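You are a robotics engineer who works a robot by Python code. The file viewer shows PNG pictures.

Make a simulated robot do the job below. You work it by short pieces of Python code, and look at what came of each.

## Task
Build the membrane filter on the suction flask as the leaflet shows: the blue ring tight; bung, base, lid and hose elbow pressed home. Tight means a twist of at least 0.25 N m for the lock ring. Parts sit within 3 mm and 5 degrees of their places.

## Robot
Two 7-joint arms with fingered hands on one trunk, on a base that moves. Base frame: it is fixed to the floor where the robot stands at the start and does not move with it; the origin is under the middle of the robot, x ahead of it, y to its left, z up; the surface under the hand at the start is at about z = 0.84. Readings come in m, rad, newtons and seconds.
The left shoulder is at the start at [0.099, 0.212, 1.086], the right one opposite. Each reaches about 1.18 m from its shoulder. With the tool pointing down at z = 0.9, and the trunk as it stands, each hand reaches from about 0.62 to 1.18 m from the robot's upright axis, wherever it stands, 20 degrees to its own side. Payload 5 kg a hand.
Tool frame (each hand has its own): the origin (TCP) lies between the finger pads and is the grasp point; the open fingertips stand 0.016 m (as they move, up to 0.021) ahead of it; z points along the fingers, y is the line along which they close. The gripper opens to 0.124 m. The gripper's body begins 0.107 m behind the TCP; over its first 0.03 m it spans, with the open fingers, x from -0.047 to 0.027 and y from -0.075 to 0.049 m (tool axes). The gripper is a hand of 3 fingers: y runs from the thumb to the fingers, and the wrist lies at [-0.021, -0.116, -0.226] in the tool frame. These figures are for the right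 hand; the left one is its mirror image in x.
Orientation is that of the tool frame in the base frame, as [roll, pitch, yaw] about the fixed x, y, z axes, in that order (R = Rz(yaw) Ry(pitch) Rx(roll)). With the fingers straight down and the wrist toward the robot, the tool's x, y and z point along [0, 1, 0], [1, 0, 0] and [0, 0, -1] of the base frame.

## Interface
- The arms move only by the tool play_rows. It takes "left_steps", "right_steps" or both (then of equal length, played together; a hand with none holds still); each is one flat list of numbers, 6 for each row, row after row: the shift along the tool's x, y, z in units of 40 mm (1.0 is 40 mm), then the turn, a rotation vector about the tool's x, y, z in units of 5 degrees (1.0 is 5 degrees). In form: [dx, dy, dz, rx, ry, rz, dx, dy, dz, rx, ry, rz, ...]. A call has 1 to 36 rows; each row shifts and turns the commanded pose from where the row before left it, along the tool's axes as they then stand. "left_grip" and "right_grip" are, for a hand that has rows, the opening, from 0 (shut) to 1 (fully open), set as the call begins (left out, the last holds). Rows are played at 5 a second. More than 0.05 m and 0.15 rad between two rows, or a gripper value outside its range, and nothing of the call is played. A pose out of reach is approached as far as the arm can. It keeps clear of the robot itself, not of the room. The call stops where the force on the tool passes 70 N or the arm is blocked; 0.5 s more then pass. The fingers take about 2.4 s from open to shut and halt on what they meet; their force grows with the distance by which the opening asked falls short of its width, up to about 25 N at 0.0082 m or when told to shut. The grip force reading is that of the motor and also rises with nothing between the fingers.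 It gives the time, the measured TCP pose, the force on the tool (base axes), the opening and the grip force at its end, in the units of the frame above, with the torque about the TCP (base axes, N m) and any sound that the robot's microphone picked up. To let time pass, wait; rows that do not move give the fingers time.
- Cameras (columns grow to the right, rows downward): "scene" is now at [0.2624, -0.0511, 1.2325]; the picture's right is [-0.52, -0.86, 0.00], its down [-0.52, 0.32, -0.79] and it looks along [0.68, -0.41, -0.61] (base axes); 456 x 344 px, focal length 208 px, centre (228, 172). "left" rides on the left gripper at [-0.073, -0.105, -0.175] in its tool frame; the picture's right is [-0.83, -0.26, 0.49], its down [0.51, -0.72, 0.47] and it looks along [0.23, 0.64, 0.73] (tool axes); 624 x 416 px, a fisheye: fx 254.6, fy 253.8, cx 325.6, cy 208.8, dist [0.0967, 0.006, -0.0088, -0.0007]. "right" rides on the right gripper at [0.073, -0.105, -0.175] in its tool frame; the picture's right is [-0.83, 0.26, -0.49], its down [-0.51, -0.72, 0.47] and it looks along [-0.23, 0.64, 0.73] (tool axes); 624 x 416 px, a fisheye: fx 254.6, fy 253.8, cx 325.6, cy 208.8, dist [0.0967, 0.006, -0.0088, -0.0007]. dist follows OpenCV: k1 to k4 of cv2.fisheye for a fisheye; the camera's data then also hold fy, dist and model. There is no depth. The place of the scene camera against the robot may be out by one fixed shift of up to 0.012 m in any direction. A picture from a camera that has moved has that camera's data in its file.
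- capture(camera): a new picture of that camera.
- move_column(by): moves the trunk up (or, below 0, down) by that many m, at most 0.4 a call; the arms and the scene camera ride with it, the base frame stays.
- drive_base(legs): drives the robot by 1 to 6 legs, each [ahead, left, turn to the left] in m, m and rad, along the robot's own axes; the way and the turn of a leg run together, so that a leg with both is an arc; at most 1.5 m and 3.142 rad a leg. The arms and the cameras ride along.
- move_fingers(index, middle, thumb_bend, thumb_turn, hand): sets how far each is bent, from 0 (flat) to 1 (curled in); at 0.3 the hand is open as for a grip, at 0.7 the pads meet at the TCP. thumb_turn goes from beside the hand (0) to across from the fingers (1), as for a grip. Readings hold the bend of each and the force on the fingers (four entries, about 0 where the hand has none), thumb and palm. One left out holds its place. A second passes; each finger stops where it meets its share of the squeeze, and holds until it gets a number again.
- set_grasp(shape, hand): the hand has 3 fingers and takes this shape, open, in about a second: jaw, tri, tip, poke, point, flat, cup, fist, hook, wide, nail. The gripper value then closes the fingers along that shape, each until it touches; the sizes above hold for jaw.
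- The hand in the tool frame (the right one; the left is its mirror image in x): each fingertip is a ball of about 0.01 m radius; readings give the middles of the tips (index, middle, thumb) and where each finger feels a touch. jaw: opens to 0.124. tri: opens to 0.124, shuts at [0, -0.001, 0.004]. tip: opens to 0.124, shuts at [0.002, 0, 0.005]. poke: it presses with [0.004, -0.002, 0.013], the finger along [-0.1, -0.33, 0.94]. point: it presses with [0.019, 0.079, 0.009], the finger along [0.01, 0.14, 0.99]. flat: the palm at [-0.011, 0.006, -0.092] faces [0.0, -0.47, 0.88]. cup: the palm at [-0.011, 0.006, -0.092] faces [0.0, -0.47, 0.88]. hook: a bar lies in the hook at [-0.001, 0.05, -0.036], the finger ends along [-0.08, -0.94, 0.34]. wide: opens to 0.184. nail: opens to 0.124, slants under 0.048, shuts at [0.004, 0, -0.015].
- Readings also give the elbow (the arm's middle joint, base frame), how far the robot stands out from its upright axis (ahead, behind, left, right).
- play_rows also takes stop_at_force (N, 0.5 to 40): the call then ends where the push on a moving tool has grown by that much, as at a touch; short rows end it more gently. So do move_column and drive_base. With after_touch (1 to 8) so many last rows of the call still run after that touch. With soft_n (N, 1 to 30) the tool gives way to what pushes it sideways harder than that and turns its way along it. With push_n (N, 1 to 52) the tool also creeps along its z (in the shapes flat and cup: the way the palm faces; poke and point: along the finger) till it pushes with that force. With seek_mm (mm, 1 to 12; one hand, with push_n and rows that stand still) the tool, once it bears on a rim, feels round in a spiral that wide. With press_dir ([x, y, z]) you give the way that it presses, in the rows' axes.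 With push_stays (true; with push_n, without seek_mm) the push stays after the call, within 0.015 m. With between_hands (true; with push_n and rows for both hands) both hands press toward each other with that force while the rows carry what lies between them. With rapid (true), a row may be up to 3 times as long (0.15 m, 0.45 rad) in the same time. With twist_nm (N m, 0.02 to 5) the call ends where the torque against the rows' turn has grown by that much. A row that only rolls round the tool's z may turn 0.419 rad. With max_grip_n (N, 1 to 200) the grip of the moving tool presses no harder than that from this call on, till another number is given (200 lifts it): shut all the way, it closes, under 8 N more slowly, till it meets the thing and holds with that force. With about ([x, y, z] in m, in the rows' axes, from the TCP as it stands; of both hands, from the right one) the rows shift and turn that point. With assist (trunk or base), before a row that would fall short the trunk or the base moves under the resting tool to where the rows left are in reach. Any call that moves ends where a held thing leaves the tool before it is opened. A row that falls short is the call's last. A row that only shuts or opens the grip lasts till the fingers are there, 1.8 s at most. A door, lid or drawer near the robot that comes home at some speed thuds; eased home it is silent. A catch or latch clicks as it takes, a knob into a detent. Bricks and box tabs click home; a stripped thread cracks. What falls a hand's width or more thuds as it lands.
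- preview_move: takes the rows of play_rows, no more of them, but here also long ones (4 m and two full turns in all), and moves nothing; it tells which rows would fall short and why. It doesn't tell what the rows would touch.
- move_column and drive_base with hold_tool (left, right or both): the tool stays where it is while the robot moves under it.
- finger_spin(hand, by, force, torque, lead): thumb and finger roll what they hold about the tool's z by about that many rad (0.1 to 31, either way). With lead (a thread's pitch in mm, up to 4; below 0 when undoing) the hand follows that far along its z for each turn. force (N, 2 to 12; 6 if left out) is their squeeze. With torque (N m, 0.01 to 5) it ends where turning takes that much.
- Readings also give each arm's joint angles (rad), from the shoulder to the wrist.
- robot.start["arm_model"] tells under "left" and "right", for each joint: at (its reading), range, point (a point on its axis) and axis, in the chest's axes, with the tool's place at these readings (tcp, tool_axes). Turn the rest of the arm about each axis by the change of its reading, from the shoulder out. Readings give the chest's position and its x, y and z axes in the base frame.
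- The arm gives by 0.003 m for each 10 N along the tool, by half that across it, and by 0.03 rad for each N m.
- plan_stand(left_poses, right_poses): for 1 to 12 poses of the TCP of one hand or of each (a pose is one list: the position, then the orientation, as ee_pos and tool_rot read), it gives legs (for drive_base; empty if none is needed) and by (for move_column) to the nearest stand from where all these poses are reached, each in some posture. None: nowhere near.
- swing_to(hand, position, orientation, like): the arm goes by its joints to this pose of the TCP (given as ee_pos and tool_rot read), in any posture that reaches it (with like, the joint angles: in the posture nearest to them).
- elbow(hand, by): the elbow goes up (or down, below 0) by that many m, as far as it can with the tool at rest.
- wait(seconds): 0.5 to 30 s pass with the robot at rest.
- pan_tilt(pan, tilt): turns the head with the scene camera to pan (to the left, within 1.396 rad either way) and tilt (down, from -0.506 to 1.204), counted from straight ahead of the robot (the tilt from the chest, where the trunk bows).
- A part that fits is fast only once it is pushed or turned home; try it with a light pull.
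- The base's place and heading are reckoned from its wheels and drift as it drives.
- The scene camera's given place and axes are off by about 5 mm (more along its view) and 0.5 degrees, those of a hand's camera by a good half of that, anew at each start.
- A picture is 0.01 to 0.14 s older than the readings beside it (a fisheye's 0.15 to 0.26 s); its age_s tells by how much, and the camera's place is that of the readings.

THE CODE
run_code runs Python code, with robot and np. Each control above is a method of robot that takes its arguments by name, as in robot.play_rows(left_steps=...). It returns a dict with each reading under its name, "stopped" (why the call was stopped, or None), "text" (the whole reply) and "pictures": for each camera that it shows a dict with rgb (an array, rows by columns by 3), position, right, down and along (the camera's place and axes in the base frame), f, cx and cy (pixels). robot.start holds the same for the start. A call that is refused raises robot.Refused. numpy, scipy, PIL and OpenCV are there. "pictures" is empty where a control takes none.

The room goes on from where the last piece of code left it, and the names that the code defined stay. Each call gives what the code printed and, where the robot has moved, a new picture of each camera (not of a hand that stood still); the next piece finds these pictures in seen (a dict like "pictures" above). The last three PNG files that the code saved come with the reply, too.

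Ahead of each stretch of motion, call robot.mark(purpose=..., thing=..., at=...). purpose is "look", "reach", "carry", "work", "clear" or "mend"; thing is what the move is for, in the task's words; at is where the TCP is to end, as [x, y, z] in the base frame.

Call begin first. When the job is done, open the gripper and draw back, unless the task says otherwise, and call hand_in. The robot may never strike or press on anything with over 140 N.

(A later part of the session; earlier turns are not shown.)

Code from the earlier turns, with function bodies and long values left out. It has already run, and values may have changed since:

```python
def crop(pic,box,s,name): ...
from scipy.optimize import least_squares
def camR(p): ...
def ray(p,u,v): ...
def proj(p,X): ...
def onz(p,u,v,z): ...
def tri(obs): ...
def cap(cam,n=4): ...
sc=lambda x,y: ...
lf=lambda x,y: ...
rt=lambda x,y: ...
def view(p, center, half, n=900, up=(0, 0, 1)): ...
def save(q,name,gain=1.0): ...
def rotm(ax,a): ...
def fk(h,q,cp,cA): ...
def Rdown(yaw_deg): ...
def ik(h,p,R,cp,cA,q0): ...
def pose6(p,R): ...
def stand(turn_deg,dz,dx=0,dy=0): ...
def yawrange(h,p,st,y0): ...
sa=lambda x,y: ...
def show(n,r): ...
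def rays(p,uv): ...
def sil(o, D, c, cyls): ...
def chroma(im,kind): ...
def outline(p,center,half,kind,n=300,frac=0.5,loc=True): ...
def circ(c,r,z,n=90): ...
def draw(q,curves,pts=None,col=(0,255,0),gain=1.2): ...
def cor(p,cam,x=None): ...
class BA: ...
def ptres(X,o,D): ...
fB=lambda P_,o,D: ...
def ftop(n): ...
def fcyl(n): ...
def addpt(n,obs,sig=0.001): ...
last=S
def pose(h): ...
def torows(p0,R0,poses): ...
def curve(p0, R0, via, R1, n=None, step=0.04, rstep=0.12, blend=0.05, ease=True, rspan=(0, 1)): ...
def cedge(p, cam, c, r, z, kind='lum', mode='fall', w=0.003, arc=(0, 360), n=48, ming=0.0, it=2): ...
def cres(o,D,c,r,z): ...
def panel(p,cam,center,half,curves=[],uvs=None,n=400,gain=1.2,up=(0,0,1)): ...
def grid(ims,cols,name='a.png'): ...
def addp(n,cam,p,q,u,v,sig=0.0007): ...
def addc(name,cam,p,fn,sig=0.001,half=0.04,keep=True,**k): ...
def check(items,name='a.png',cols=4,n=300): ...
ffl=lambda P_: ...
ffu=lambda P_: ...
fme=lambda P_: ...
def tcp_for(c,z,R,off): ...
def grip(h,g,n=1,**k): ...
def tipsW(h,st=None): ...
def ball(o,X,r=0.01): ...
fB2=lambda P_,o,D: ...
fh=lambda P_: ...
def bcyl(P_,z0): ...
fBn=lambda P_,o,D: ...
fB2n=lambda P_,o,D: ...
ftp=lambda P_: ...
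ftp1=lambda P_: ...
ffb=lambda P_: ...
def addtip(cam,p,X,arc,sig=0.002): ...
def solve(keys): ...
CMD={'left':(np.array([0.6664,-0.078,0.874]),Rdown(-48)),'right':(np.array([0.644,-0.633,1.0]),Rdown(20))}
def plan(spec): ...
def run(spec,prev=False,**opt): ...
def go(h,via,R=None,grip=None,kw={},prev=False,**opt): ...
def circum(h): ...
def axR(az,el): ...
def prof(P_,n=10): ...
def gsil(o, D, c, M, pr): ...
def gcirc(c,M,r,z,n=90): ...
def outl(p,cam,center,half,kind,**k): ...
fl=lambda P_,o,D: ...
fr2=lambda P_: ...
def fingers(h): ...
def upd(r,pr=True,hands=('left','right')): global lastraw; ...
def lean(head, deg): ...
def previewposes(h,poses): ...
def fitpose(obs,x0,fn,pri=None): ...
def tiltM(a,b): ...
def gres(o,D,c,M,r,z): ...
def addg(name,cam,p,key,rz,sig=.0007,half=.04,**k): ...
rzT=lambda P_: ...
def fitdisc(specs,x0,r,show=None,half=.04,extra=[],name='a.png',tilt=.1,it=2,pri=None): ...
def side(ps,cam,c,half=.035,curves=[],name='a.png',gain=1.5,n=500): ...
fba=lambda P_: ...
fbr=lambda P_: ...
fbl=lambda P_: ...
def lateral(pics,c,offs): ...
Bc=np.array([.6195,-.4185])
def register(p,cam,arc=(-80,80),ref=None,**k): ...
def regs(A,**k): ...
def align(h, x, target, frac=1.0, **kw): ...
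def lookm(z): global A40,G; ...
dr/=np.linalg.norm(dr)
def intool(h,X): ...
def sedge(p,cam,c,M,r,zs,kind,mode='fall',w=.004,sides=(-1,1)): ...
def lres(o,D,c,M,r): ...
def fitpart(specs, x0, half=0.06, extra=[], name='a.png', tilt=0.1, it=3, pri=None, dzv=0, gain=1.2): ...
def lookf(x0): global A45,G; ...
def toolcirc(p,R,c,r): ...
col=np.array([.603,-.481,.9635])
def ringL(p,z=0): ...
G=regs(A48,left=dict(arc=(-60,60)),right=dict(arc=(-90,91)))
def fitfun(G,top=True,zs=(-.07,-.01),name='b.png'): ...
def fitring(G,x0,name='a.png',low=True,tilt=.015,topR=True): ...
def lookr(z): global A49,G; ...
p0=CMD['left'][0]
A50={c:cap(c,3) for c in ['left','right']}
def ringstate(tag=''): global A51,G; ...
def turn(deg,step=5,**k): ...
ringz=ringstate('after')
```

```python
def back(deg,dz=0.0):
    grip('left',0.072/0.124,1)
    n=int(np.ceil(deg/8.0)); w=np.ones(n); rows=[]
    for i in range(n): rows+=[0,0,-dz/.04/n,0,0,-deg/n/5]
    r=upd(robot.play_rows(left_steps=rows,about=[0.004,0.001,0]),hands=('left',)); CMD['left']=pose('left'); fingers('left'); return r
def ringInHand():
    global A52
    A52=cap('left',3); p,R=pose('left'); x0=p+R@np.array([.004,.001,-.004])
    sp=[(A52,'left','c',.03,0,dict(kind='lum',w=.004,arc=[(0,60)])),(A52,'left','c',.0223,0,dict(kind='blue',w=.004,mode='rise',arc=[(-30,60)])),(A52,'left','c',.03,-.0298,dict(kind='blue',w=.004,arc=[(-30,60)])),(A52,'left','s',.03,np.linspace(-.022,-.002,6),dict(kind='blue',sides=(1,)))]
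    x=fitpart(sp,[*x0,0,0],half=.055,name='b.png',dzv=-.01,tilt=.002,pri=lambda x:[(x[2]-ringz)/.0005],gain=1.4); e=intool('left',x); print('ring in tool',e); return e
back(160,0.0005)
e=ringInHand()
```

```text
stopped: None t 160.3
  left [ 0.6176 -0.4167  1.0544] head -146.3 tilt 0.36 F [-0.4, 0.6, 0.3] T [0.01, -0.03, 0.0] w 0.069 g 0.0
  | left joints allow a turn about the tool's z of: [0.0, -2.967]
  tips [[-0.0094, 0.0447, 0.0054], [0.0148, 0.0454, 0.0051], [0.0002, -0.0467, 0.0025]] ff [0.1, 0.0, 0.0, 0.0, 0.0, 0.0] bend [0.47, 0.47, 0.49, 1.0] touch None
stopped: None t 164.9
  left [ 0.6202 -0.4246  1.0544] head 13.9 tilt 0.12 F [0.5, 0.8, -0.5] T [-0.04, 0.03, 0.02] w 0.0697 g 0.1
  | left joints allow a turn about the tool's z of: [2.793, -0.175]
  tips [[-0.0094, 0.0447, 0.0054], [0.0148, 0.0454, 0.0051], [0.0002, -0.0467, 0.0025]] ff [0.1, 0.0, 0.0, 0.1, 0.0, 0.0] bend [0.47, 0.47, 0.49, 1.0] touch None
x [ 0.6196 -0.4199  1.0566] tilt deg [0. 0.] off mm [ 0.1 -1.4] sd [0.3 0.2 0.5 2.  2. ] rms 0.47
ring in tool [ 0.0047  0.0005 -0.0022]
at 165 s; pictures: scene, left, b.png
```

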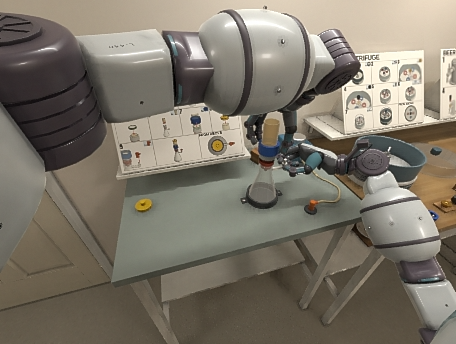

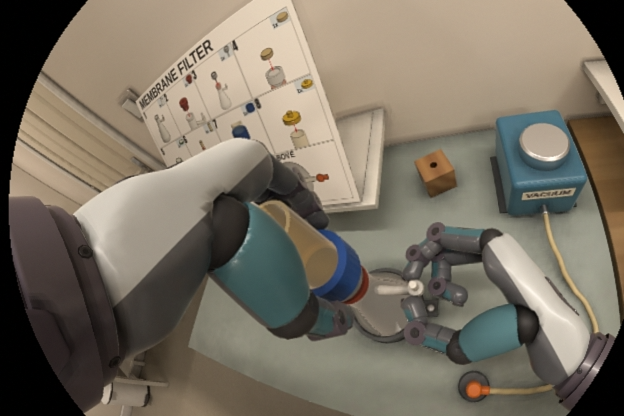

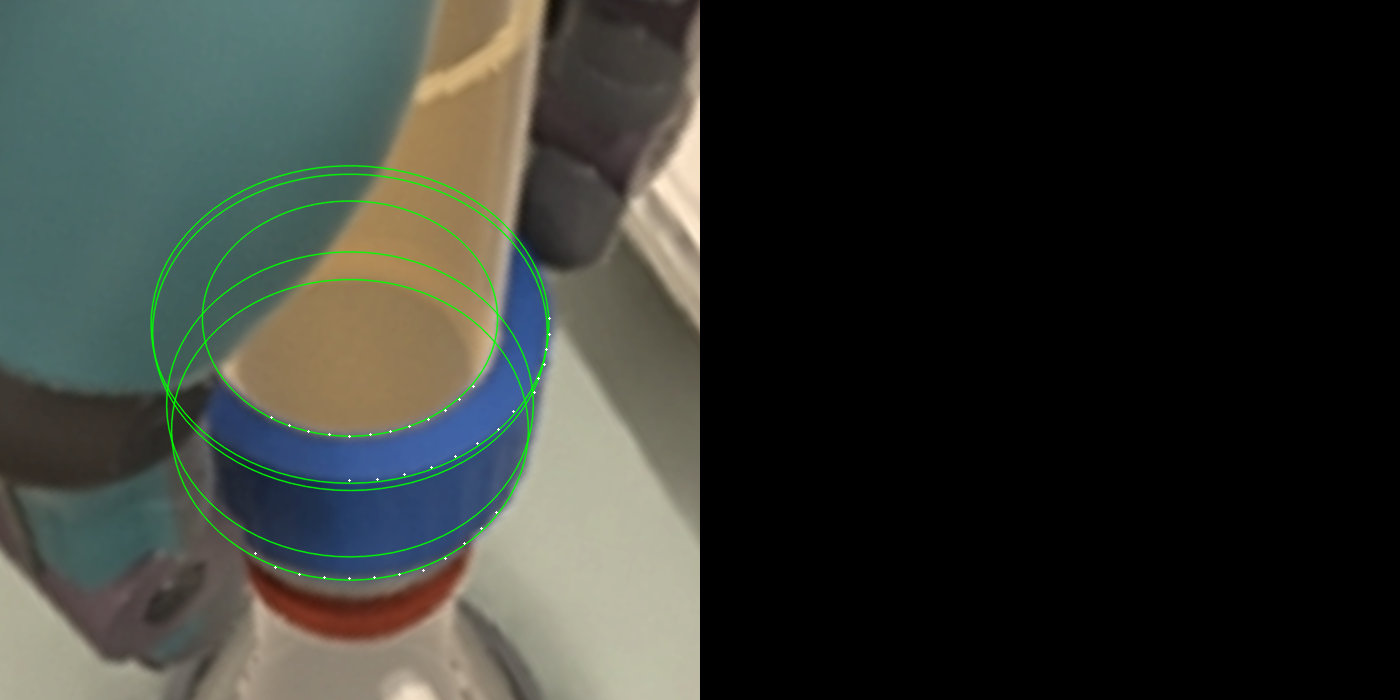

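```python
def regrip(dz=0.0025):
    r=upd(robot.play_rows(left_steps=[0,0,dz/.04,0,0,0]+[0]*18,left_grip=0.046/0.124,max_grip_n=16),hands=('left',)); CMD['left']=pose('left'); fingers('left')
regrip()
if last['left_finger forces'][4]>8:
    turn(155,push_n=4,twist_nm=0.3)
    ringz=ringstate('after')
```

```text
stopped: None t 166.1
  left [ 0.6187 -0.4248  1.0506] head 13.8 tilt 0.15 F [1.0, 0.4, 0.0] T [0.0, -0.03, 0.01] w 0.052 g 15.9
  | left joints allow a turn about the tool's z of: [2.793, -0.175]
  tips [[-0.0089, 0.0351, 0.005], [0.016, 0.0368, 0.0052], [-0.0005, -0.0361, 0.0027]] ff [9.5, 4.9, 0.0, 0.0, 14.4, 0.0] bend [0.53, 0.53, 0.53, 1.0] touch [[-0.0063, 0.0287, 0.0053], [0.0129, 0.0292, 0.0054], [0.0003, -0.0284, 0.0026]]
stopped: None t 172.7
  left [ 0.619  -0.4161  1.0472] head -140.9 tilt 0.16 F [0.6, -0.6, 4.6] T [-0.01, -0.02, 0.09] w 0.0511 g 15.1
  right [ 0.6072 -0.4665  0.9617] head -15.1 tilt 74.72 F [-0.5, 0.9, -0.1] T [-0.02, 0.01, -0.03] w 0.0122 g 0.1
  | left joints allow a turn about the tool's z of: [0.175, -2.967]
  tips [[-0.0082, 0.0346, 0.0055], [0.0157, 0.0352, 0.0052], [-0.0011, -0.0369, 0.0031]] ff [9.0, 6.5, 0.1, 0.1, 15.0, 0.0] bend [0.54, 0.53, 0.53, 1.0] touch [[-0.0059, 0.028, 0.0052], [0.0129, 0.0291, 0.0051], [0.0005, -0.0299, 0.0036]]
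  tips [[0.0039, 0.0161, -0.0145], [-0.0125, -0.004, -0.0571], [0.0021, -0.0169, -0.0169]] ff [0.8, 0.0, 0.0, 0.0, 1.5, 0.0] bend [0.73, 0.93, 0.5, 1.0] touch [[0.0051, 0.0087, -0.0163], None, [0.0026, -0.0063, -0.0174]]
right reg mm [-2.4  1.7 -0.9] rms 0.23 37
after ring bottom z 1.0258 21
at 173 s; pictures: scene, left, a.png
```

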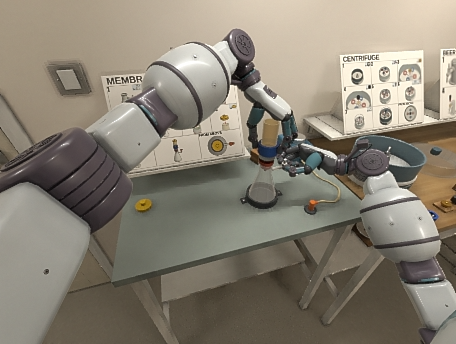

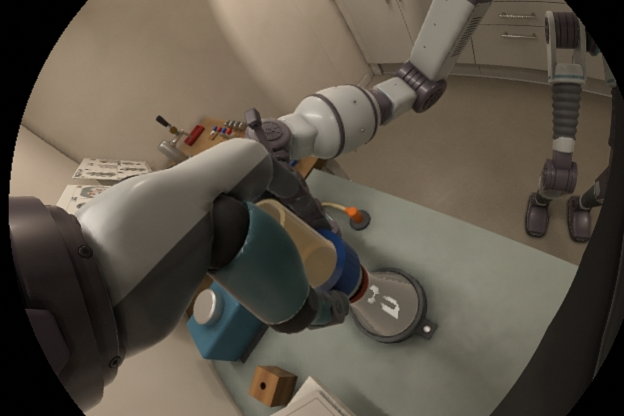

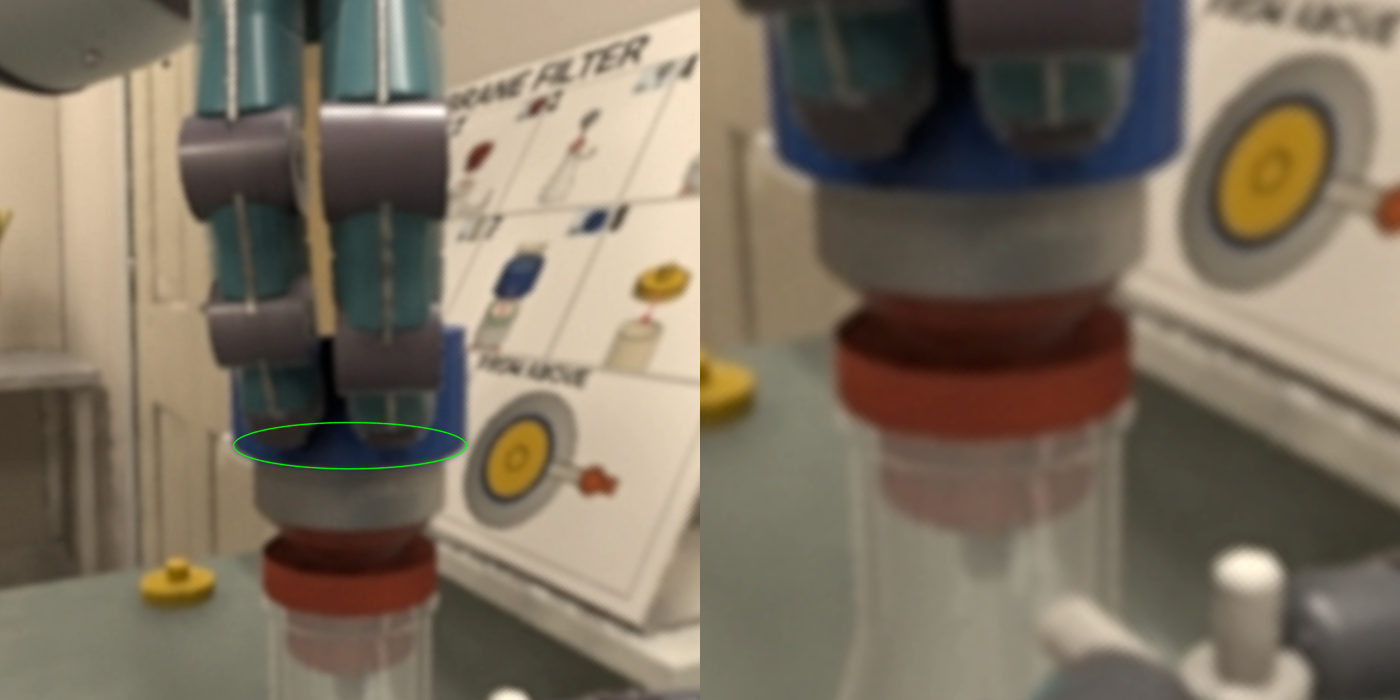

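```python
back(150,0.003)
e=ringInHand()
if abs(e[0]-.004)<.003 and abs(e[1]-.001)<.003:
    regrip(0.0)
    turn(150,push_n=3,twist_nm=0.3)
    ringz=ringstate('after')
```

```text
stopped: None t 174.6
  left [ 0.6191 -0.4156  1.0472] head -140.9 tilt 0.07 F [0.9, 0.6, 0.5] T [0.01, 0.03, -0.01] w 0.0712 g 0.1
  | left joints allow a turn about the tool's z of: [0.175, -2.967]
  tips [[-0.0094, 0.0444, 0.0053], [0.0171, 0.0451, 0.005], [0.0, -0.0479, 0.0034]] ff [0.0, 0.0, 0.0, 0.0, 0.0, 0.0] bend [0.47, 0.47, 0.47, 0.99] touch None
stopped: None t 178.9
  left [ 0.6196 -0.4243  1.0503] head 8.7 tilt 0.35 F [0.8, -0.2, 0.1] T [-0.02, 0.0, 0.04] w 0.0712 g 0.1
  | left joints allow a turn about the tool's z of: [2.793, -0.175]
  tips [[-0.0093, 0.0462, 0.0049], [0.0171, 0.0451, 0.005], [0.0009, -0.0471, 0.004]] ff [0.0, 0.1, 0.0, 0.0, 0.0, 0.0] bend [0.47, 0.47, 0.47, 0.99] touch None
x [ 0.6194 -0.4189  1.0556] tilt deg [0. 0.] off mm [-0.1 -0.4] sd [0.3 0.2 0.5 2.  2. ] rms 0.42
ring in tool [ 0.0053  0.0007 -0.0053]
stopped: None t 180.8
  left [ 0.6199 -0.4243  1.0499] head 8.6 tilt 0.29 F [1.2, 0.4, -0.7] T [-0.02, -0.02, 0.04] w 0.0515 g 15.6
  | left joints allow a turn about the tool's z of: [2.793, -0.175]
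  tips [[-0.0091, 0.0346, 0.0047], [0.0164, 0.0354, 0.0047], [-0.001, -0.037, 0.0027]] ff [9.2, 6.4, 0.0, 0.1, 14.4, 0.0] bend [0.54, 0.54, 0.53, 1.0] touch [[-0.0058, 0.0278, 0.0048], [0.015, 0.028, 0.0046], [0.0015, -0.0289, 0.0023]]
stopped: None t 187.3
  left [ 0.6167 -0.4162  1.049 ] head -141.3 tilt 0.16 F [1.2, -1.0, 2.9] T [-0.06, -0.01, 0.05] w 0.0513 g 15.2
  right [ 0.6082 -0.4677  0.9597] head -15.1 tilt 74.84 F [-0.2, 1.7, -0.5] T [-0.01, -0.03, 0.0] w 0.0129 g 0.2
  | left joints allow a turn about the tool's z of: [0.175, -2.967]
  tips [[-0.0087, 0.0338, 0.0052], [0.0164, 0.0354, 0.0047], [-0.0002, -0.0374, 0.0021]] ff [8.3, 5.8, 0.0, 0.0, 14.0, 0.0] bend [0.54, 0.53, 0.53, 1.0] touch [[-0.0068, 0.0273, 0.0043], [0.0148, 0.028, 0.005], [0.001, -0.0285, 0.0027]]
  tips [[0.0048, 0.0165, -0.0136], [-0.0125, -0.004, -0.0571], [0.0031, -0.0169, -0.0168]] ff [0.7, 0.1, 0.0, 0.1, 1.5, 0.0] bend [0.73, 0.93, 0.5, 1.0] touch [[0.0045, 0.008, -0.0173], None, [0.0016, -0.0066, -0.0197]]
right reg mm [-2.9  1.9 -1.3] rms 0.25 37
after ring bottom z 1.0245 21
at 187 s; pictures: scene, b.png, a.png
```

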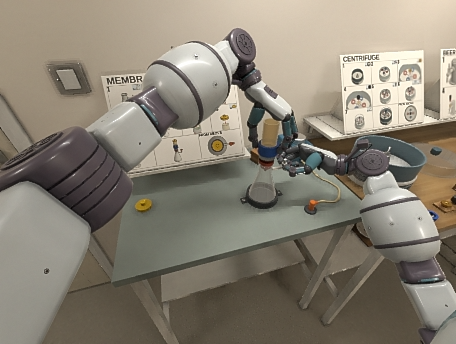

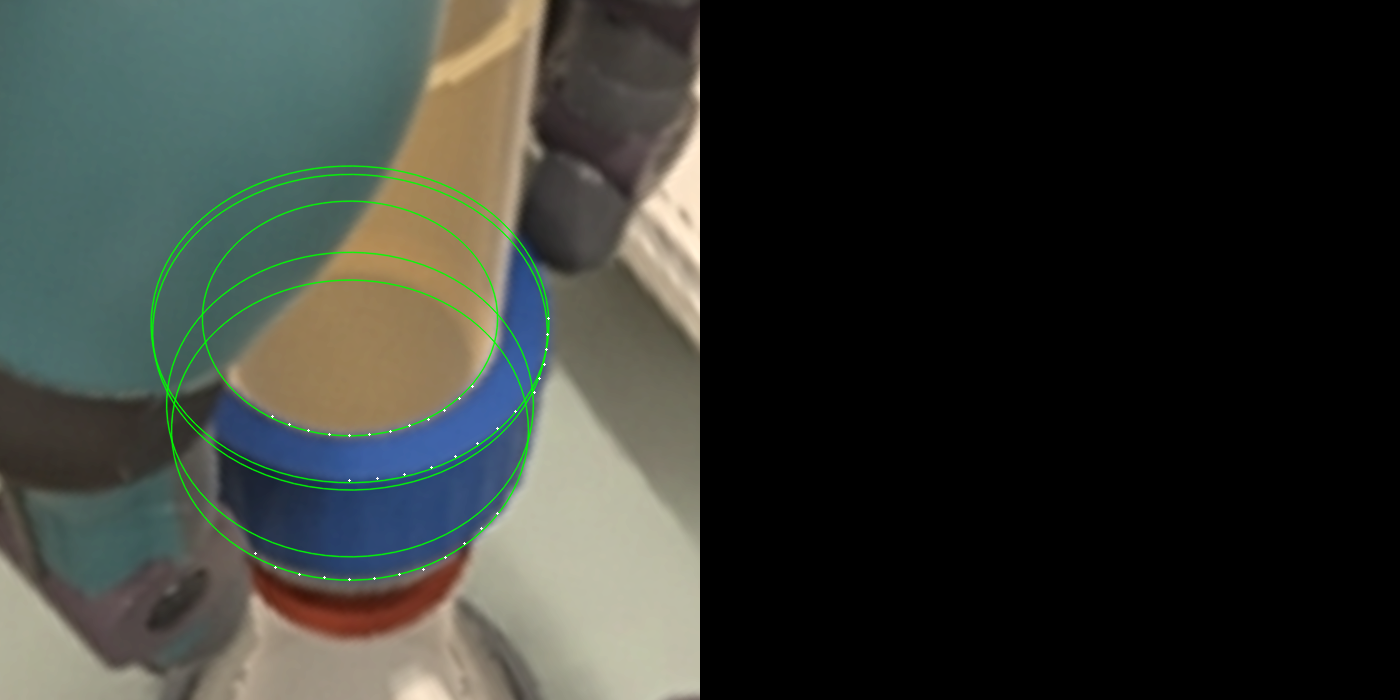

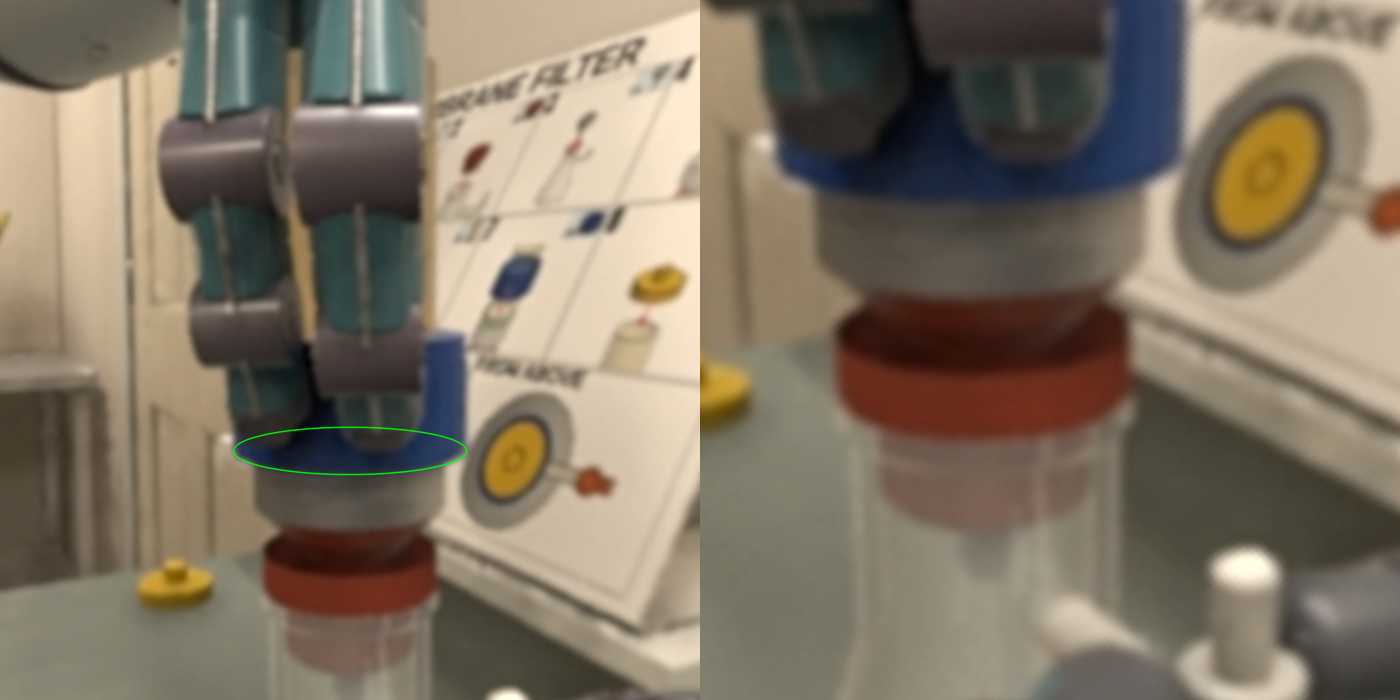

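```python
def stroke(dz=0.0):
    global ringz
    back(150,dz)
    e=ringInHand()
    if abs(e[0]-.004)<.003 and abs(e[1]-.001)<.003:
        regrip(float(np.clip(e[2]+0.0045,-.003,.003)))
        r=turn(150,push_n=3,twist_nm=0.3)
        ringz=ringstate('after'); return r
r=stroke(0.0)
```

```text
stopped: None t 189.0
  left [ 0.6158 -0.4164  1.0473] head -141.2 tilt 0.27 F [-0.5, 0.8, 0.0] T [0.01, 0.02, -0.02] w 0.0696 g 0.1
  | left joints allow a turn about the tool's z of: [0.175, -2.967]
  tips [[-0.009, 0.0447, 0.0055], [0.0147, 0.0459, 0.0051], [-0.0002, -0.0474, 0.0024]] ff [0.0, 0.0, 0.0, 0.0, 0.1, 0.0] bend [0.47, 0.47, 0.49, 1.0] touch None
stopped: None t 193.3
  left [ 0.6181 -0.4244  1.0474] head 8.5 tilt 0.32 F [0.4, 0.0, 0.1] T [0.0, 0.03, 0.01] w 0.0696 g 0.1
  | left joints allow a turn about the tool's z of: [2.793, -0.175]
  tips [[-0.009, 0.0447, 0.0055], [0.0147, 0.0459, 0.0051], [-0.0002, -0.0474, 0.0024]] ff [0.1, 0.1, 0.0, 0.1, 0.1, 0.0] bend [0.47, 0.47, 0.49, 1.0] touch None
x [ 0.6206 -0.4191  1.0542] tilt deg [ 0. -0.] off mm [ 1.1 -0.6] sd [0.3 0.2 0.5 2.  2. ] rms 0.37
ring in tool [ 0.0049  0.0033 -0.0068]
stopped: None t 194.7
  left [ 0.6195 -0.4238  1.0494] head 8.4 tilt 0.34 F [1.1, 0.4, 0.2] T [0.01, 0.03, 0.0] w 0.0504 g 15.4
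  | left joints allow a turn about the tool's z of: [2.793, -0.175]
  tips [[-0.0086, 0.0354, 0.0049], [0.0155, 0.0361, 0.0048], [0.0002, -0.0374, 0.0037]] ff [9.0, 5.2, 0.0, 0.1, 14.9, 0.0] bend [0.53, 0.53, 0.54, 1.0] touch [[-0.0054, 0.0292, 0.0051], [0.0131, 0.0292, 0.0053], [-0.0006, -0.0291, 0.0035]]
stopped: None t 201.2
  left [ 0.618  -0.4162  1.0473] head -141.5 tilt 0.37 F [1.5, -0.6, 3.7] T [0.0, 0.0, 0.06] w 0.0514 g 16.0
  right [ 0.6085 -0.4678  0.9597] head -15.2 tilt 74.83 F [-1.2, -1.0, 0.7] T [-0.03, -0.03, -0.01] w 0.0123 g 0.0
  | left joints allow a turn about the tool's z of: [0.175, -2.967]
  tips [[-0.0086, 0.0354, 0.0049], [0.0162, 0.0356, 0.0055], [0.0005, -0.0373, 0.0022]] ff [8.1, 6.0, 0.0, 0.1, 15.1, 0.1] bend [0.54, 0.54, 0.54, 1.0] touch [[-0.006, 0.0287, 0.0047], [0.0142, 0.0297, 0.0051], [0.0004, -0.029, 0.0025]]
  tips [[0.0049, 0.017, -0.0138], [-0.0125, -0.004, -0.0571], [0.0034, -0.0177, -0.0152]] ff [0.8, 0.1, 0.1, 0.0, 1.6, 0.0] bend [0.73, 0.93, 0.5, 1.0] touch [[0.0055, 0.0081, -0.0174], None, [0.0011, -0.0078, -0.0177]]
right reg mm [-2.4  1.6 -1.1] rms 0.24 37
after ring bottom z 1.0232 21
at 201 s; pictures: scene, b.png, a.png
```

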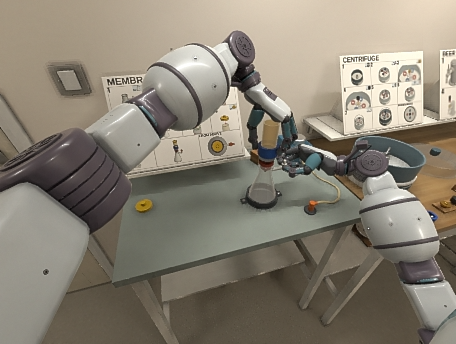

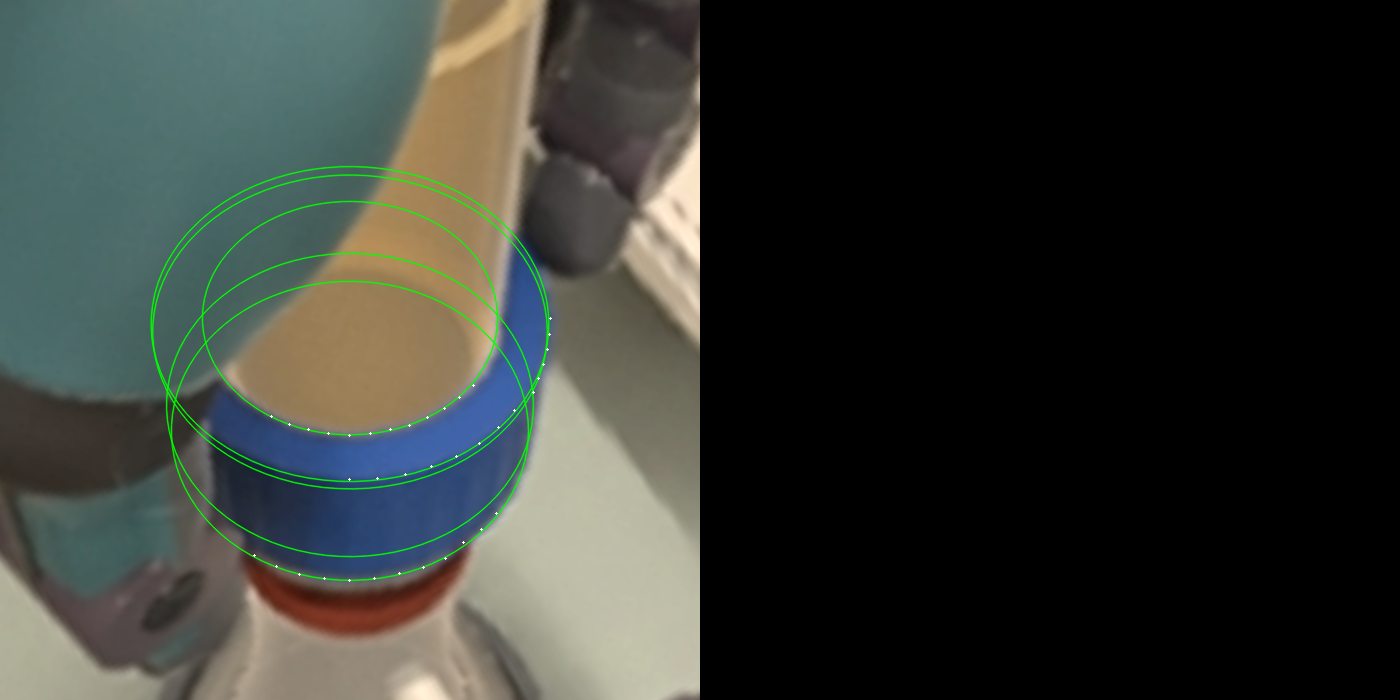

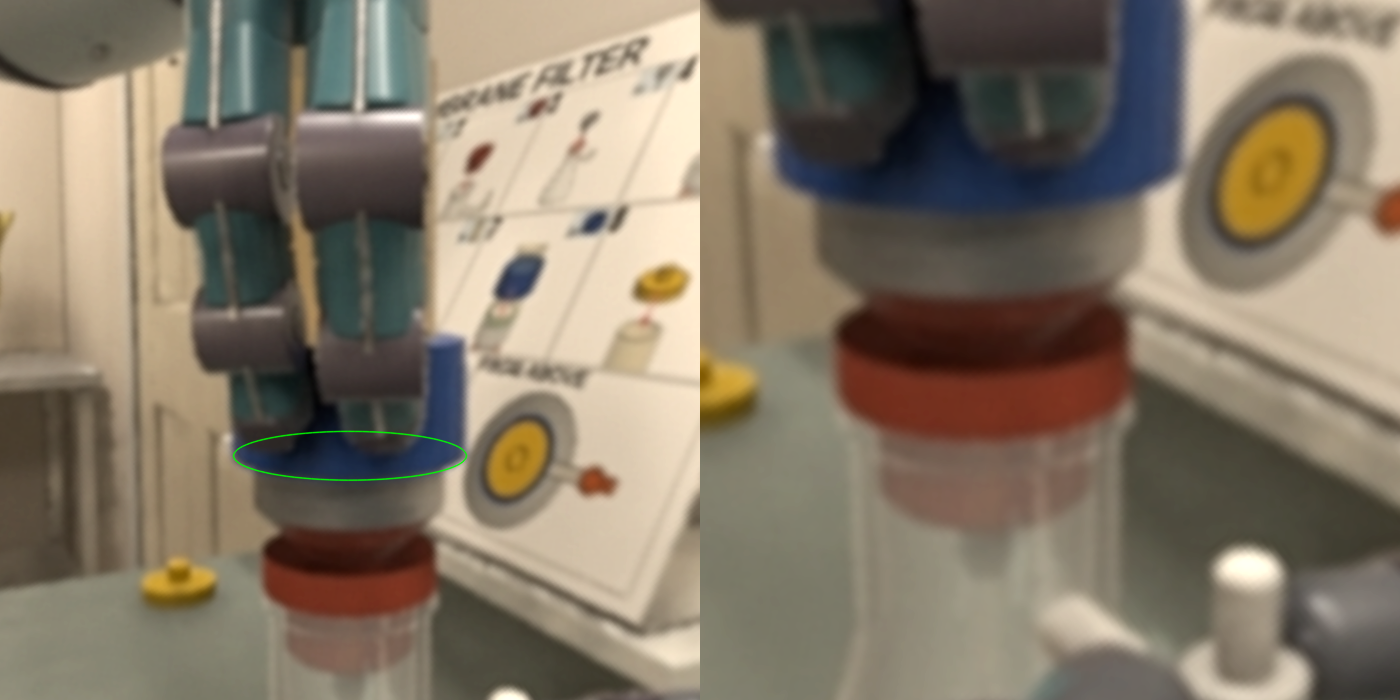

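```python
r=stroke(0.001)
```

```text
stopped: None t 203.0
  left [ 0.6177 -0.4171  1.0468] head -141.4 tilt 0.23 F [-0.3, -1.5, -0.6] T [-0.02, -0.02, -0.01] w 0.0716 g 0.0
  | left joints allow a turn about the tool's z of: [0.175, -2.967]
  tips [[-0.0094, 0.0448, 0.0049], [0.0149, 0.0455, 0.0045], [-0.0005, -0.0466, 0.0037]] ff [0.0, 0.1, 0.0, 0.1, 0.0, 0.1] bend [0.47, 0.47, 0.47, 1.0] touch None
stopped: None t 207.3
  left [ 0.6188 -0.4241  1.0488] head 8.7 tilt 0.15 F [-0.5, 0.3, -0.2] T [0.0, -0.04, 0.0] w 0.0717 g 0.1
  | left joints allow a turn about the tool's z of: [2.793, -0.175]
  tips [[-0.0094, 0.0448, 0.0049], [0.0149, 0.0455, 0.0045], [-0.0005, -0.0466, 0.0037]] ff [0.0, 0.0, 0.1, 0.1, 0.1, 0.1] bend [0.47, 0.47, 0.47, 1.0] touch None
x [ 0.6202 -0.4193  1.0529] tilt deg [0. 0.] off mm [ 0.7 -0.8] sd [0.3 0.2 0.5 2.  1.9] rms 0.37
ring in tool [ 0.0045  0.0021 -0.0042]
stopped: None t 209.3
  left [ 0.6192 -0.4237  1.0488] head 8.5 tilt 0.27 F [1.7, -0.4, -0.4] T [0.0, -0.08, -0.02] w 0.051 g 14.7
  | left joints allow a turn about the tool's z of: [2.793, -0.175]
  tips [[-0.0072, 0.0337, 0.0046], [0.016, 0.035, 0.0049], [-0.0005, -0.0367, 0.0033]] ff [9.1, 4.9, 0.1, 0.0, 13.0, 0.0] bend [0.54, 0.54, 0.54, 1.0] touch [[-0.0057, 0.0284, 0.0051], [0.0124, 0.0298, 0.0058], [0.0001, -0.0293, 0.0031]]
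stopped: None t 215.9
  left [ 0.6169 -0.4156  1.0474] head -141.3 tilt 0.15 F [1.1, -0.8, 2.2] T [-0.02, 0.01, 0.09] w 0.051 g 15.5
  right [ 0.6083 -0.4676  0.9599] head -15.2 tilt 74.78 F [-0.8, 0.8, 0.5] T [0.0, 0.01, -0.02] w 0.012 g 0.1
  | left joints allow a turn about the tool's z of: [0.175, -2.967]
  tips [[-0.0072, 0.0337, 0.0046], [0.016, 0.035, 0.0049], [0.0011, -0.0367, 0.0032]] ff [8.5, 5.8, 0.0, 0.1, 14.3, 0.1] bend [0.54, 0.54, 0.53, 1.0] touch [[-0.0064, 0.0266, 0.0056], [0.0131, 0.0289, 0.0054], [0.0025, -0.0284, 0.0022]]
  tips [[0.0049, 0.0167, -0.0138], [-0.0125, -0.004, -0.0571], [0.0023, -0.0169, -0.0165]] ff [1.2, 0.0, 0.0, 0.0, 2.0, 0.0] bend [0.73, 0.93, 0.5, 1.0] touch [[0.0046, 0.0077, -0.0162], None, [0.0019, -0.0069, -0.0188]]
right reg mm [-2.4  1.4 -1.7] rms 0.22 37
after ring bottom z 1.0219 21
at 216 s; pictures: scene, b.png, a.png
```

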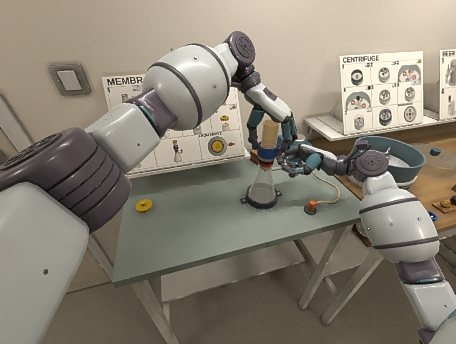

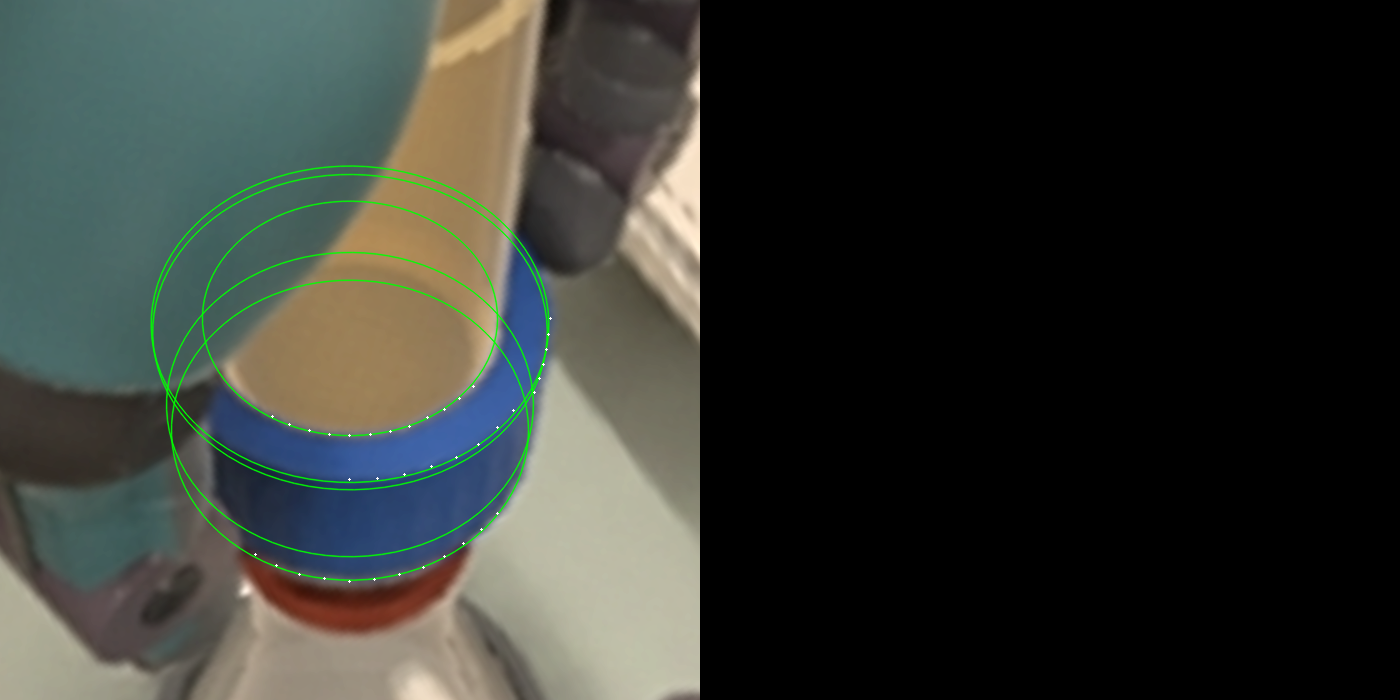

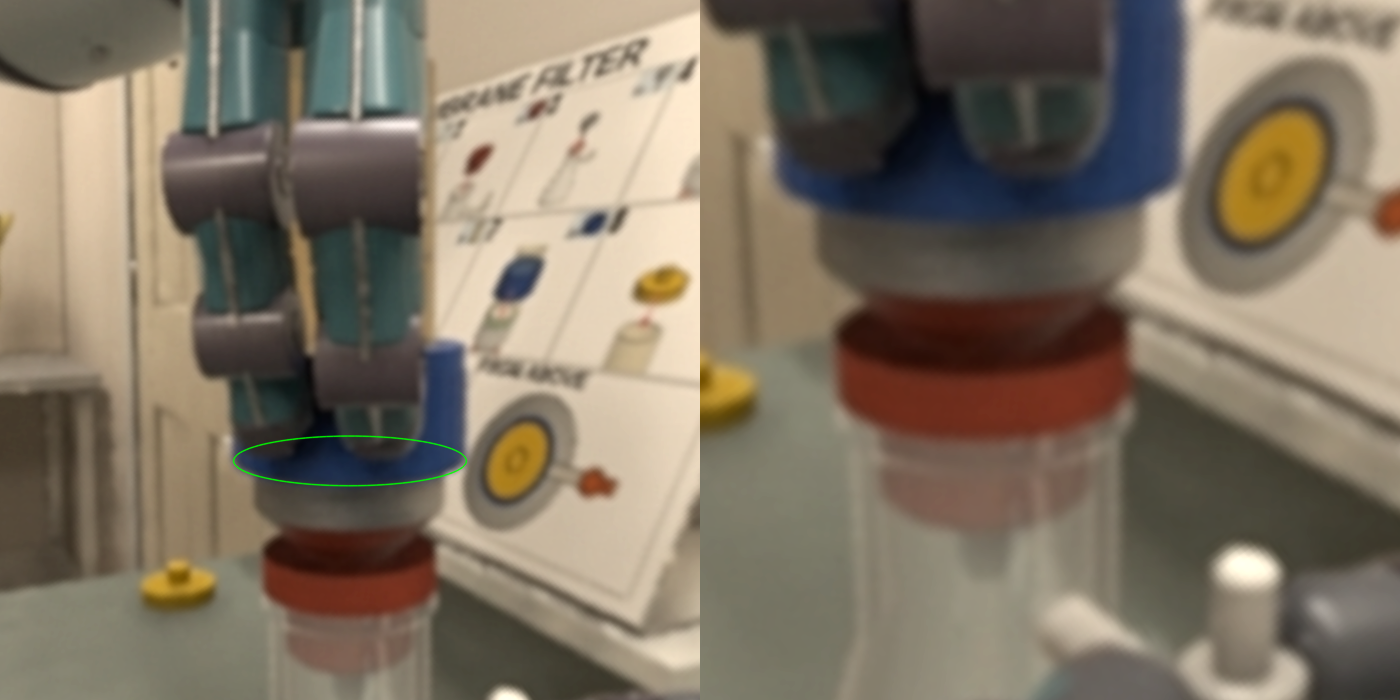

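```python
r=stroke(0.0)
```

```text
stopped: None t 217.3
  left [ 0.6173 -0.4164  1.0452] head -141.3 tilt 0.15 F [-0.1, 0.3, 0.3] T [0.01, -0.03, -0.02] w 0.0699 g 0.1
  | left joints allow a turn about the tool's z of: [0.175, -2.967]
  tips [[-0.0094, 0.0448, 0.0046], [0.015, 0.0454, 0.005], [-0.0005, -0.0469, 0.0026]] ff [0.0, 0.0, 0.0, 0.1, 0.0, 0.0] bend [0.47, 0.47, 0.49, 1.0] touch None
stopped: None t 221.6
  left [ 0.6183 -0.4242  1.0458] head 8.7 tilt 0.34 F [-0.6, 1.0, 0.4] T [-0.02, -0.01, 0.01] w 0.0701 g 0.1
  | left joints allow a turn about the tool's z of: [2.793, -0.175]
  tips [[-0.0094, 0.0448, 0.0046], [0.015, 0.0454, 0.005], [-0.0005, -0.0469, 0.0026]] ff [0.0, 0.0, 0.1, 0.0, 0.0, 0.0] bend [0.47, 0.47, 0.48, 1.0] touch None
x [ 0.6205 -0.4192  1.0516] tilt deg [ 0. -0.] off mm [ 1.  -0.7] sd [0.3 0.2 0.5 2.  2. ] rms 0.41
ring in tool [ 0.0046  0.0029 -0.0057]
stopped: None t 222.8
  left [ 0.6187 -0.424   1.0452] head 8.4 tilt 0.29 F [0.6, -1.0, -0.2] T [0.01, -0.03, 0.04] w 0.0531 g 15.9
  | left joints allow a turn about the tool's z of: [2.793, -0.175]
  tips [[-0.0088, 0.036, 0.0057], [0.0165, 0.0357, 0.0044], [0.0001, -0.0367, 0.0026]] ff [9.0, 5.1, 0.0, 0.0, 13.1, 0.0] bend [0.53, 0.53, 0.52, 1.0] touch [[-0.007, 0.0288, 0.0054], [0.0143, 0.0295, 0.0052], [0.001, -0.0289, 0.0035]]
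stopped: None t 229.4
  left [ 0.6171 -0.4155  1.0447] head -141.7 tilt 0.12 F [1.4, -1.4, 3.3] T [-0.05, -0.03, 0.08] w 0.0518 g 16.0
  right [ 0.6086 -0.4677  0.9596] head -15.0 tilt 74.83 F [0.7, 1.3, 0.3] T [-0.01, -0.02, 0.0] w 0.0119 g 0.1
  | left joints allow a turn about the tool's z of: [0.175, -2.967]
  tips [[-0.0087, 0.0347, 0.0045], [0.0152, 0.0343, 0.0048], [0.0001, -0.0367, 0.0026]] ff [9.7, 6.4, 0.0, 0.0, 15.2, 0.0] bend [0.54, 0.53, 0.53, 1.0] touch [[-0.0068, 0.0285, 0.0051], [0.0133, 0.0283, 0.0056], [0.0012, -0.0287, 0.0033]]
  tips [[0.0056, 0.0162, -0.0137], [-0.0125, -0.004, -0.0571], [0.0027, -0.0175, -0.016]] ff [0.9, 0.0, 0.0, 0.0, 1.6, 0.0] bend [0.73, 0.93, 0.5, 1.0] touch [[0.0047, 0.0088, -0.0169], None, [0.0029, -0.0078, -0.0175]]
right reg mm [-1.7  0.7 -1.7] rms 0.26 37
after ring bottom z 1.0207 21
at 229 s; pictures: scene, b.png, a.png
```

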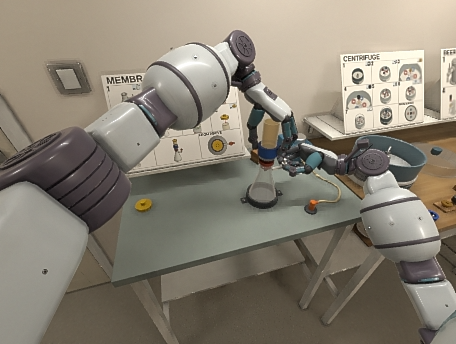

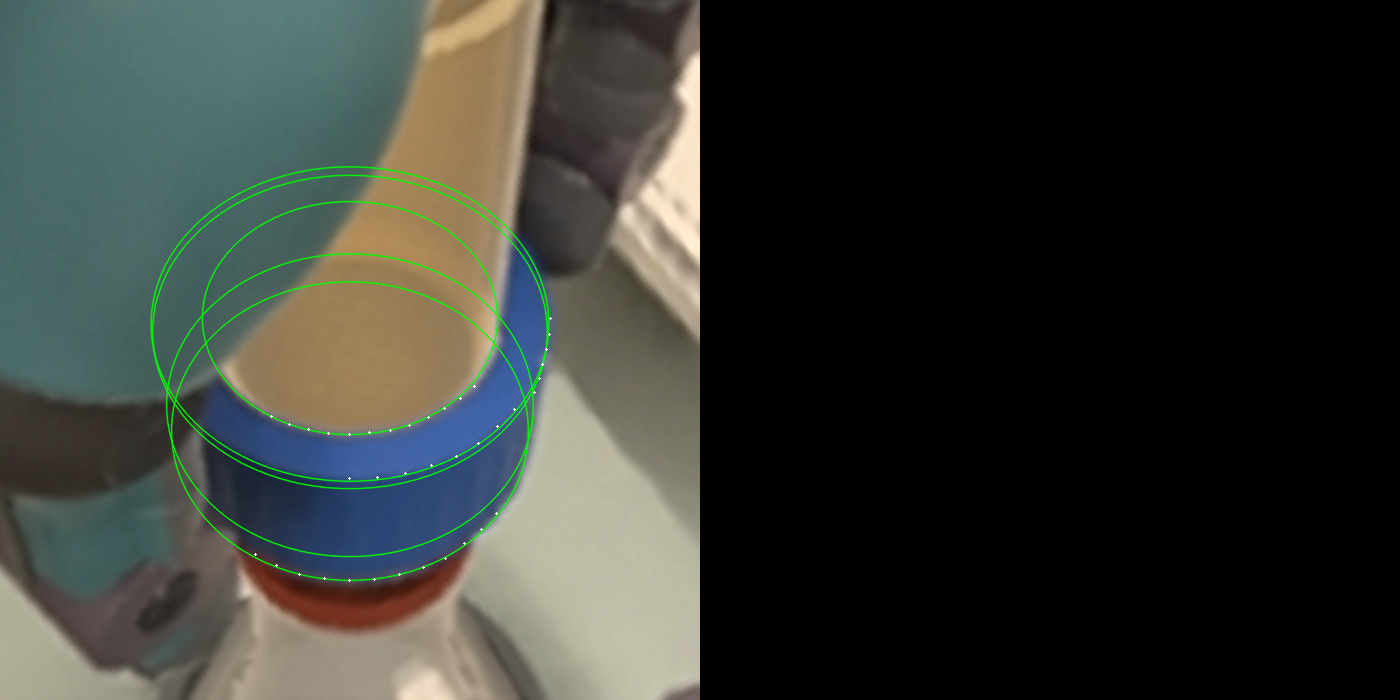

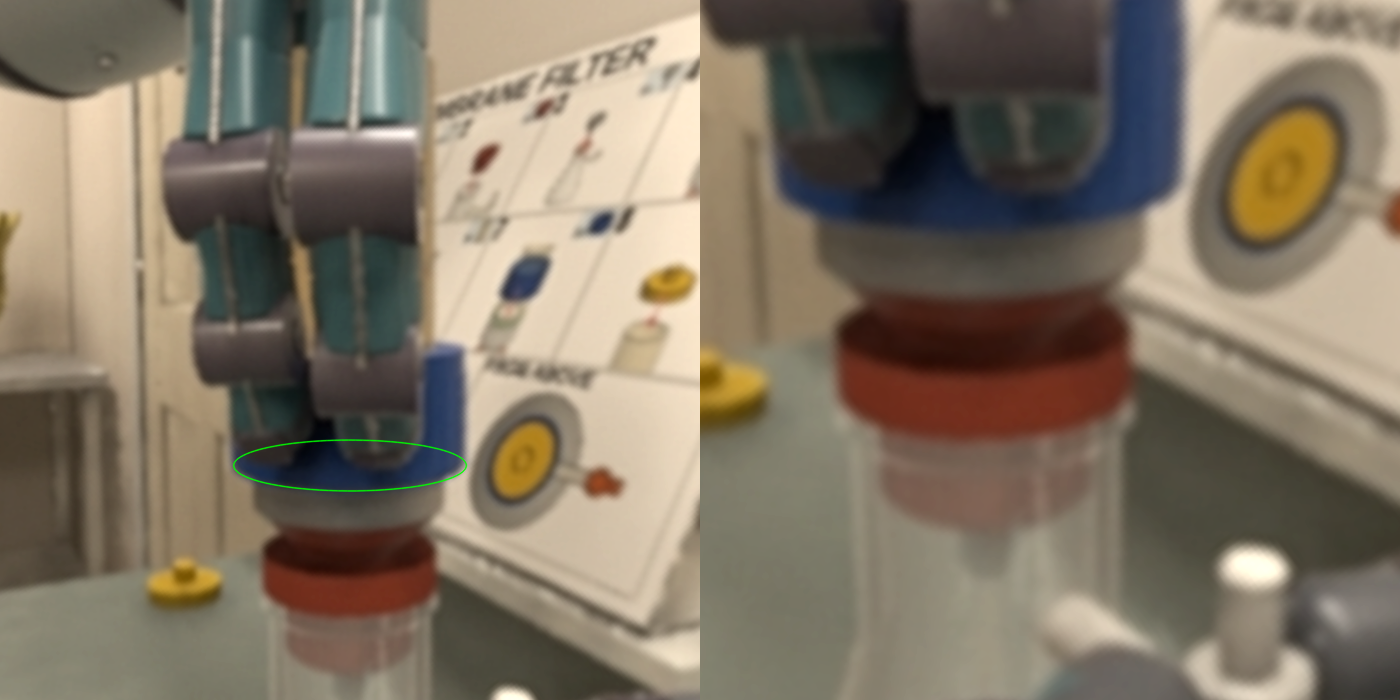

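```python
r=stroke(0.001)
```

```text
stopped: None t 230.7
  left [ 0.6161 -0.416   1.0438] head -141.4 tilt 0.15 F [-0.2, 0.3, 1.5] T [-0.01, 0.03, 0.01] w 0.0706 g 0.0
  | left joints allow a turn about the tool's z of: [0.175, -2.967]
  tips [[-0.0094, 0.0453, 0.0054], [0.0159, 0.0463, 0.0047], [-0.0001, -0.0471, 0.0041]] ff [0.0, 0.0, 0.0, 0.0, 0.0, 0.1] bend [0.47, 0.47, 0.48, 1.0] touch None
stopped: None t 235.0
  left [ 0.6186 -0.4233  1.0457] head 8.4 tilt 0.29 F [0.1, 0.3, 1.4] T [0.01, -0.01, 0.0] w 0.0707 g 0.1
  | left joints allow a turn about the tool's z of: [2.793, -0.175]
  tips [[-0.0094, 0.0453, 0.0054], [0.0159, 0.0463, 0.0047], [-0.0001, -0.0471, 0.0041]] ff [0.0, 0.0, 0.1, 0.0, 0.2, 0.0] bend [0.47, 0.47, 0.48, 1.0] touch None
x [ 0.6197 -0.4207  1.0502] tilt deg [-0. -0.] off mm [ 0.2 -2.2] sd [0.3 0.2 0.6 2.  2. ] rms 0.45
ring in tool [ 0.0024  0.0014 -0.0045]
stopped: None t 236.6
  left [ 0.6191 -0.4235  1.0456] head 8.3 tilt 0.27 F [0.6, 0.7, -0.6] T [-0.01, -0.01, -0.02] w 0.0515 g 15.9
  | left joints allow a turn about the tool's z of: [2.793, -0.175]
  tips [[-0.0097, 0.0354, 0.0049], [0.0155, 0.0349, 0.0056], [0.0001, -0.037, 0.0031]] ff [8.7, 5.2, 0.0, 0.1, 14.3, 0.1] bend [0.53, 0.54, 0.53, 1.0] touch [[-0.0058, 0.0288, 0.0044], [0.0137, 0.0278, 0.0056], [0.0, -0.0288, 0.0034]]
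stopped: None t 245.1
  left [ 0.6174 -0.4169  1.043 ] head -141.8 tilt 0.07 F [0.5, -1.4, 2.9] T [0.01, -0.06, 0.11] w 0.0515 g 16.2
  right [ 0.6084 -0.4676  0.9596] head -15.3 tilt 74.72 F [-0.6, 2.6, 0.0] T [-0.03, 0.01, -0.05] w 0.0128 g 0.1
  | left joints allow a turn about the tool's z of: [0.175, -2.967] | heard: pop
  tips [[-0.0087, 0.0355, 0.0049], [0.0143, 0.0366, 0.0051], [0.0004, -0.0375, 0.0029]] ff [9.1, 7.7, 0.1, 0.0, 15.7, 0.1] bend [0.54, 0.53, 0.54, 1.0] touch [[-0.0046, 0.0292, 0.0052], [0.0133, 0.0288, 0.0049], [0.001, -0.0285, 0.0037]]
  tips [[0.0048, 0.0162, -0.0157], [-0.0125, -0.004, -0.0571], [0.0032, -0.0166, -0.0166]] ff [0.9, 0.0, 0.0, 0.1, 2.1, 0.0] bend [0.73, 0.93, 0.5, 1.0] touch [[0.0054, 0.0082, -0.0174], None, [0.0019, -0.0078, -0.0179]]
right reg mm [-2.6  1.5 -1.6] rms 0.27 37
after ring bottom z 1.0201 21
at 245 s; pictures: scene, b.png, a.png
```

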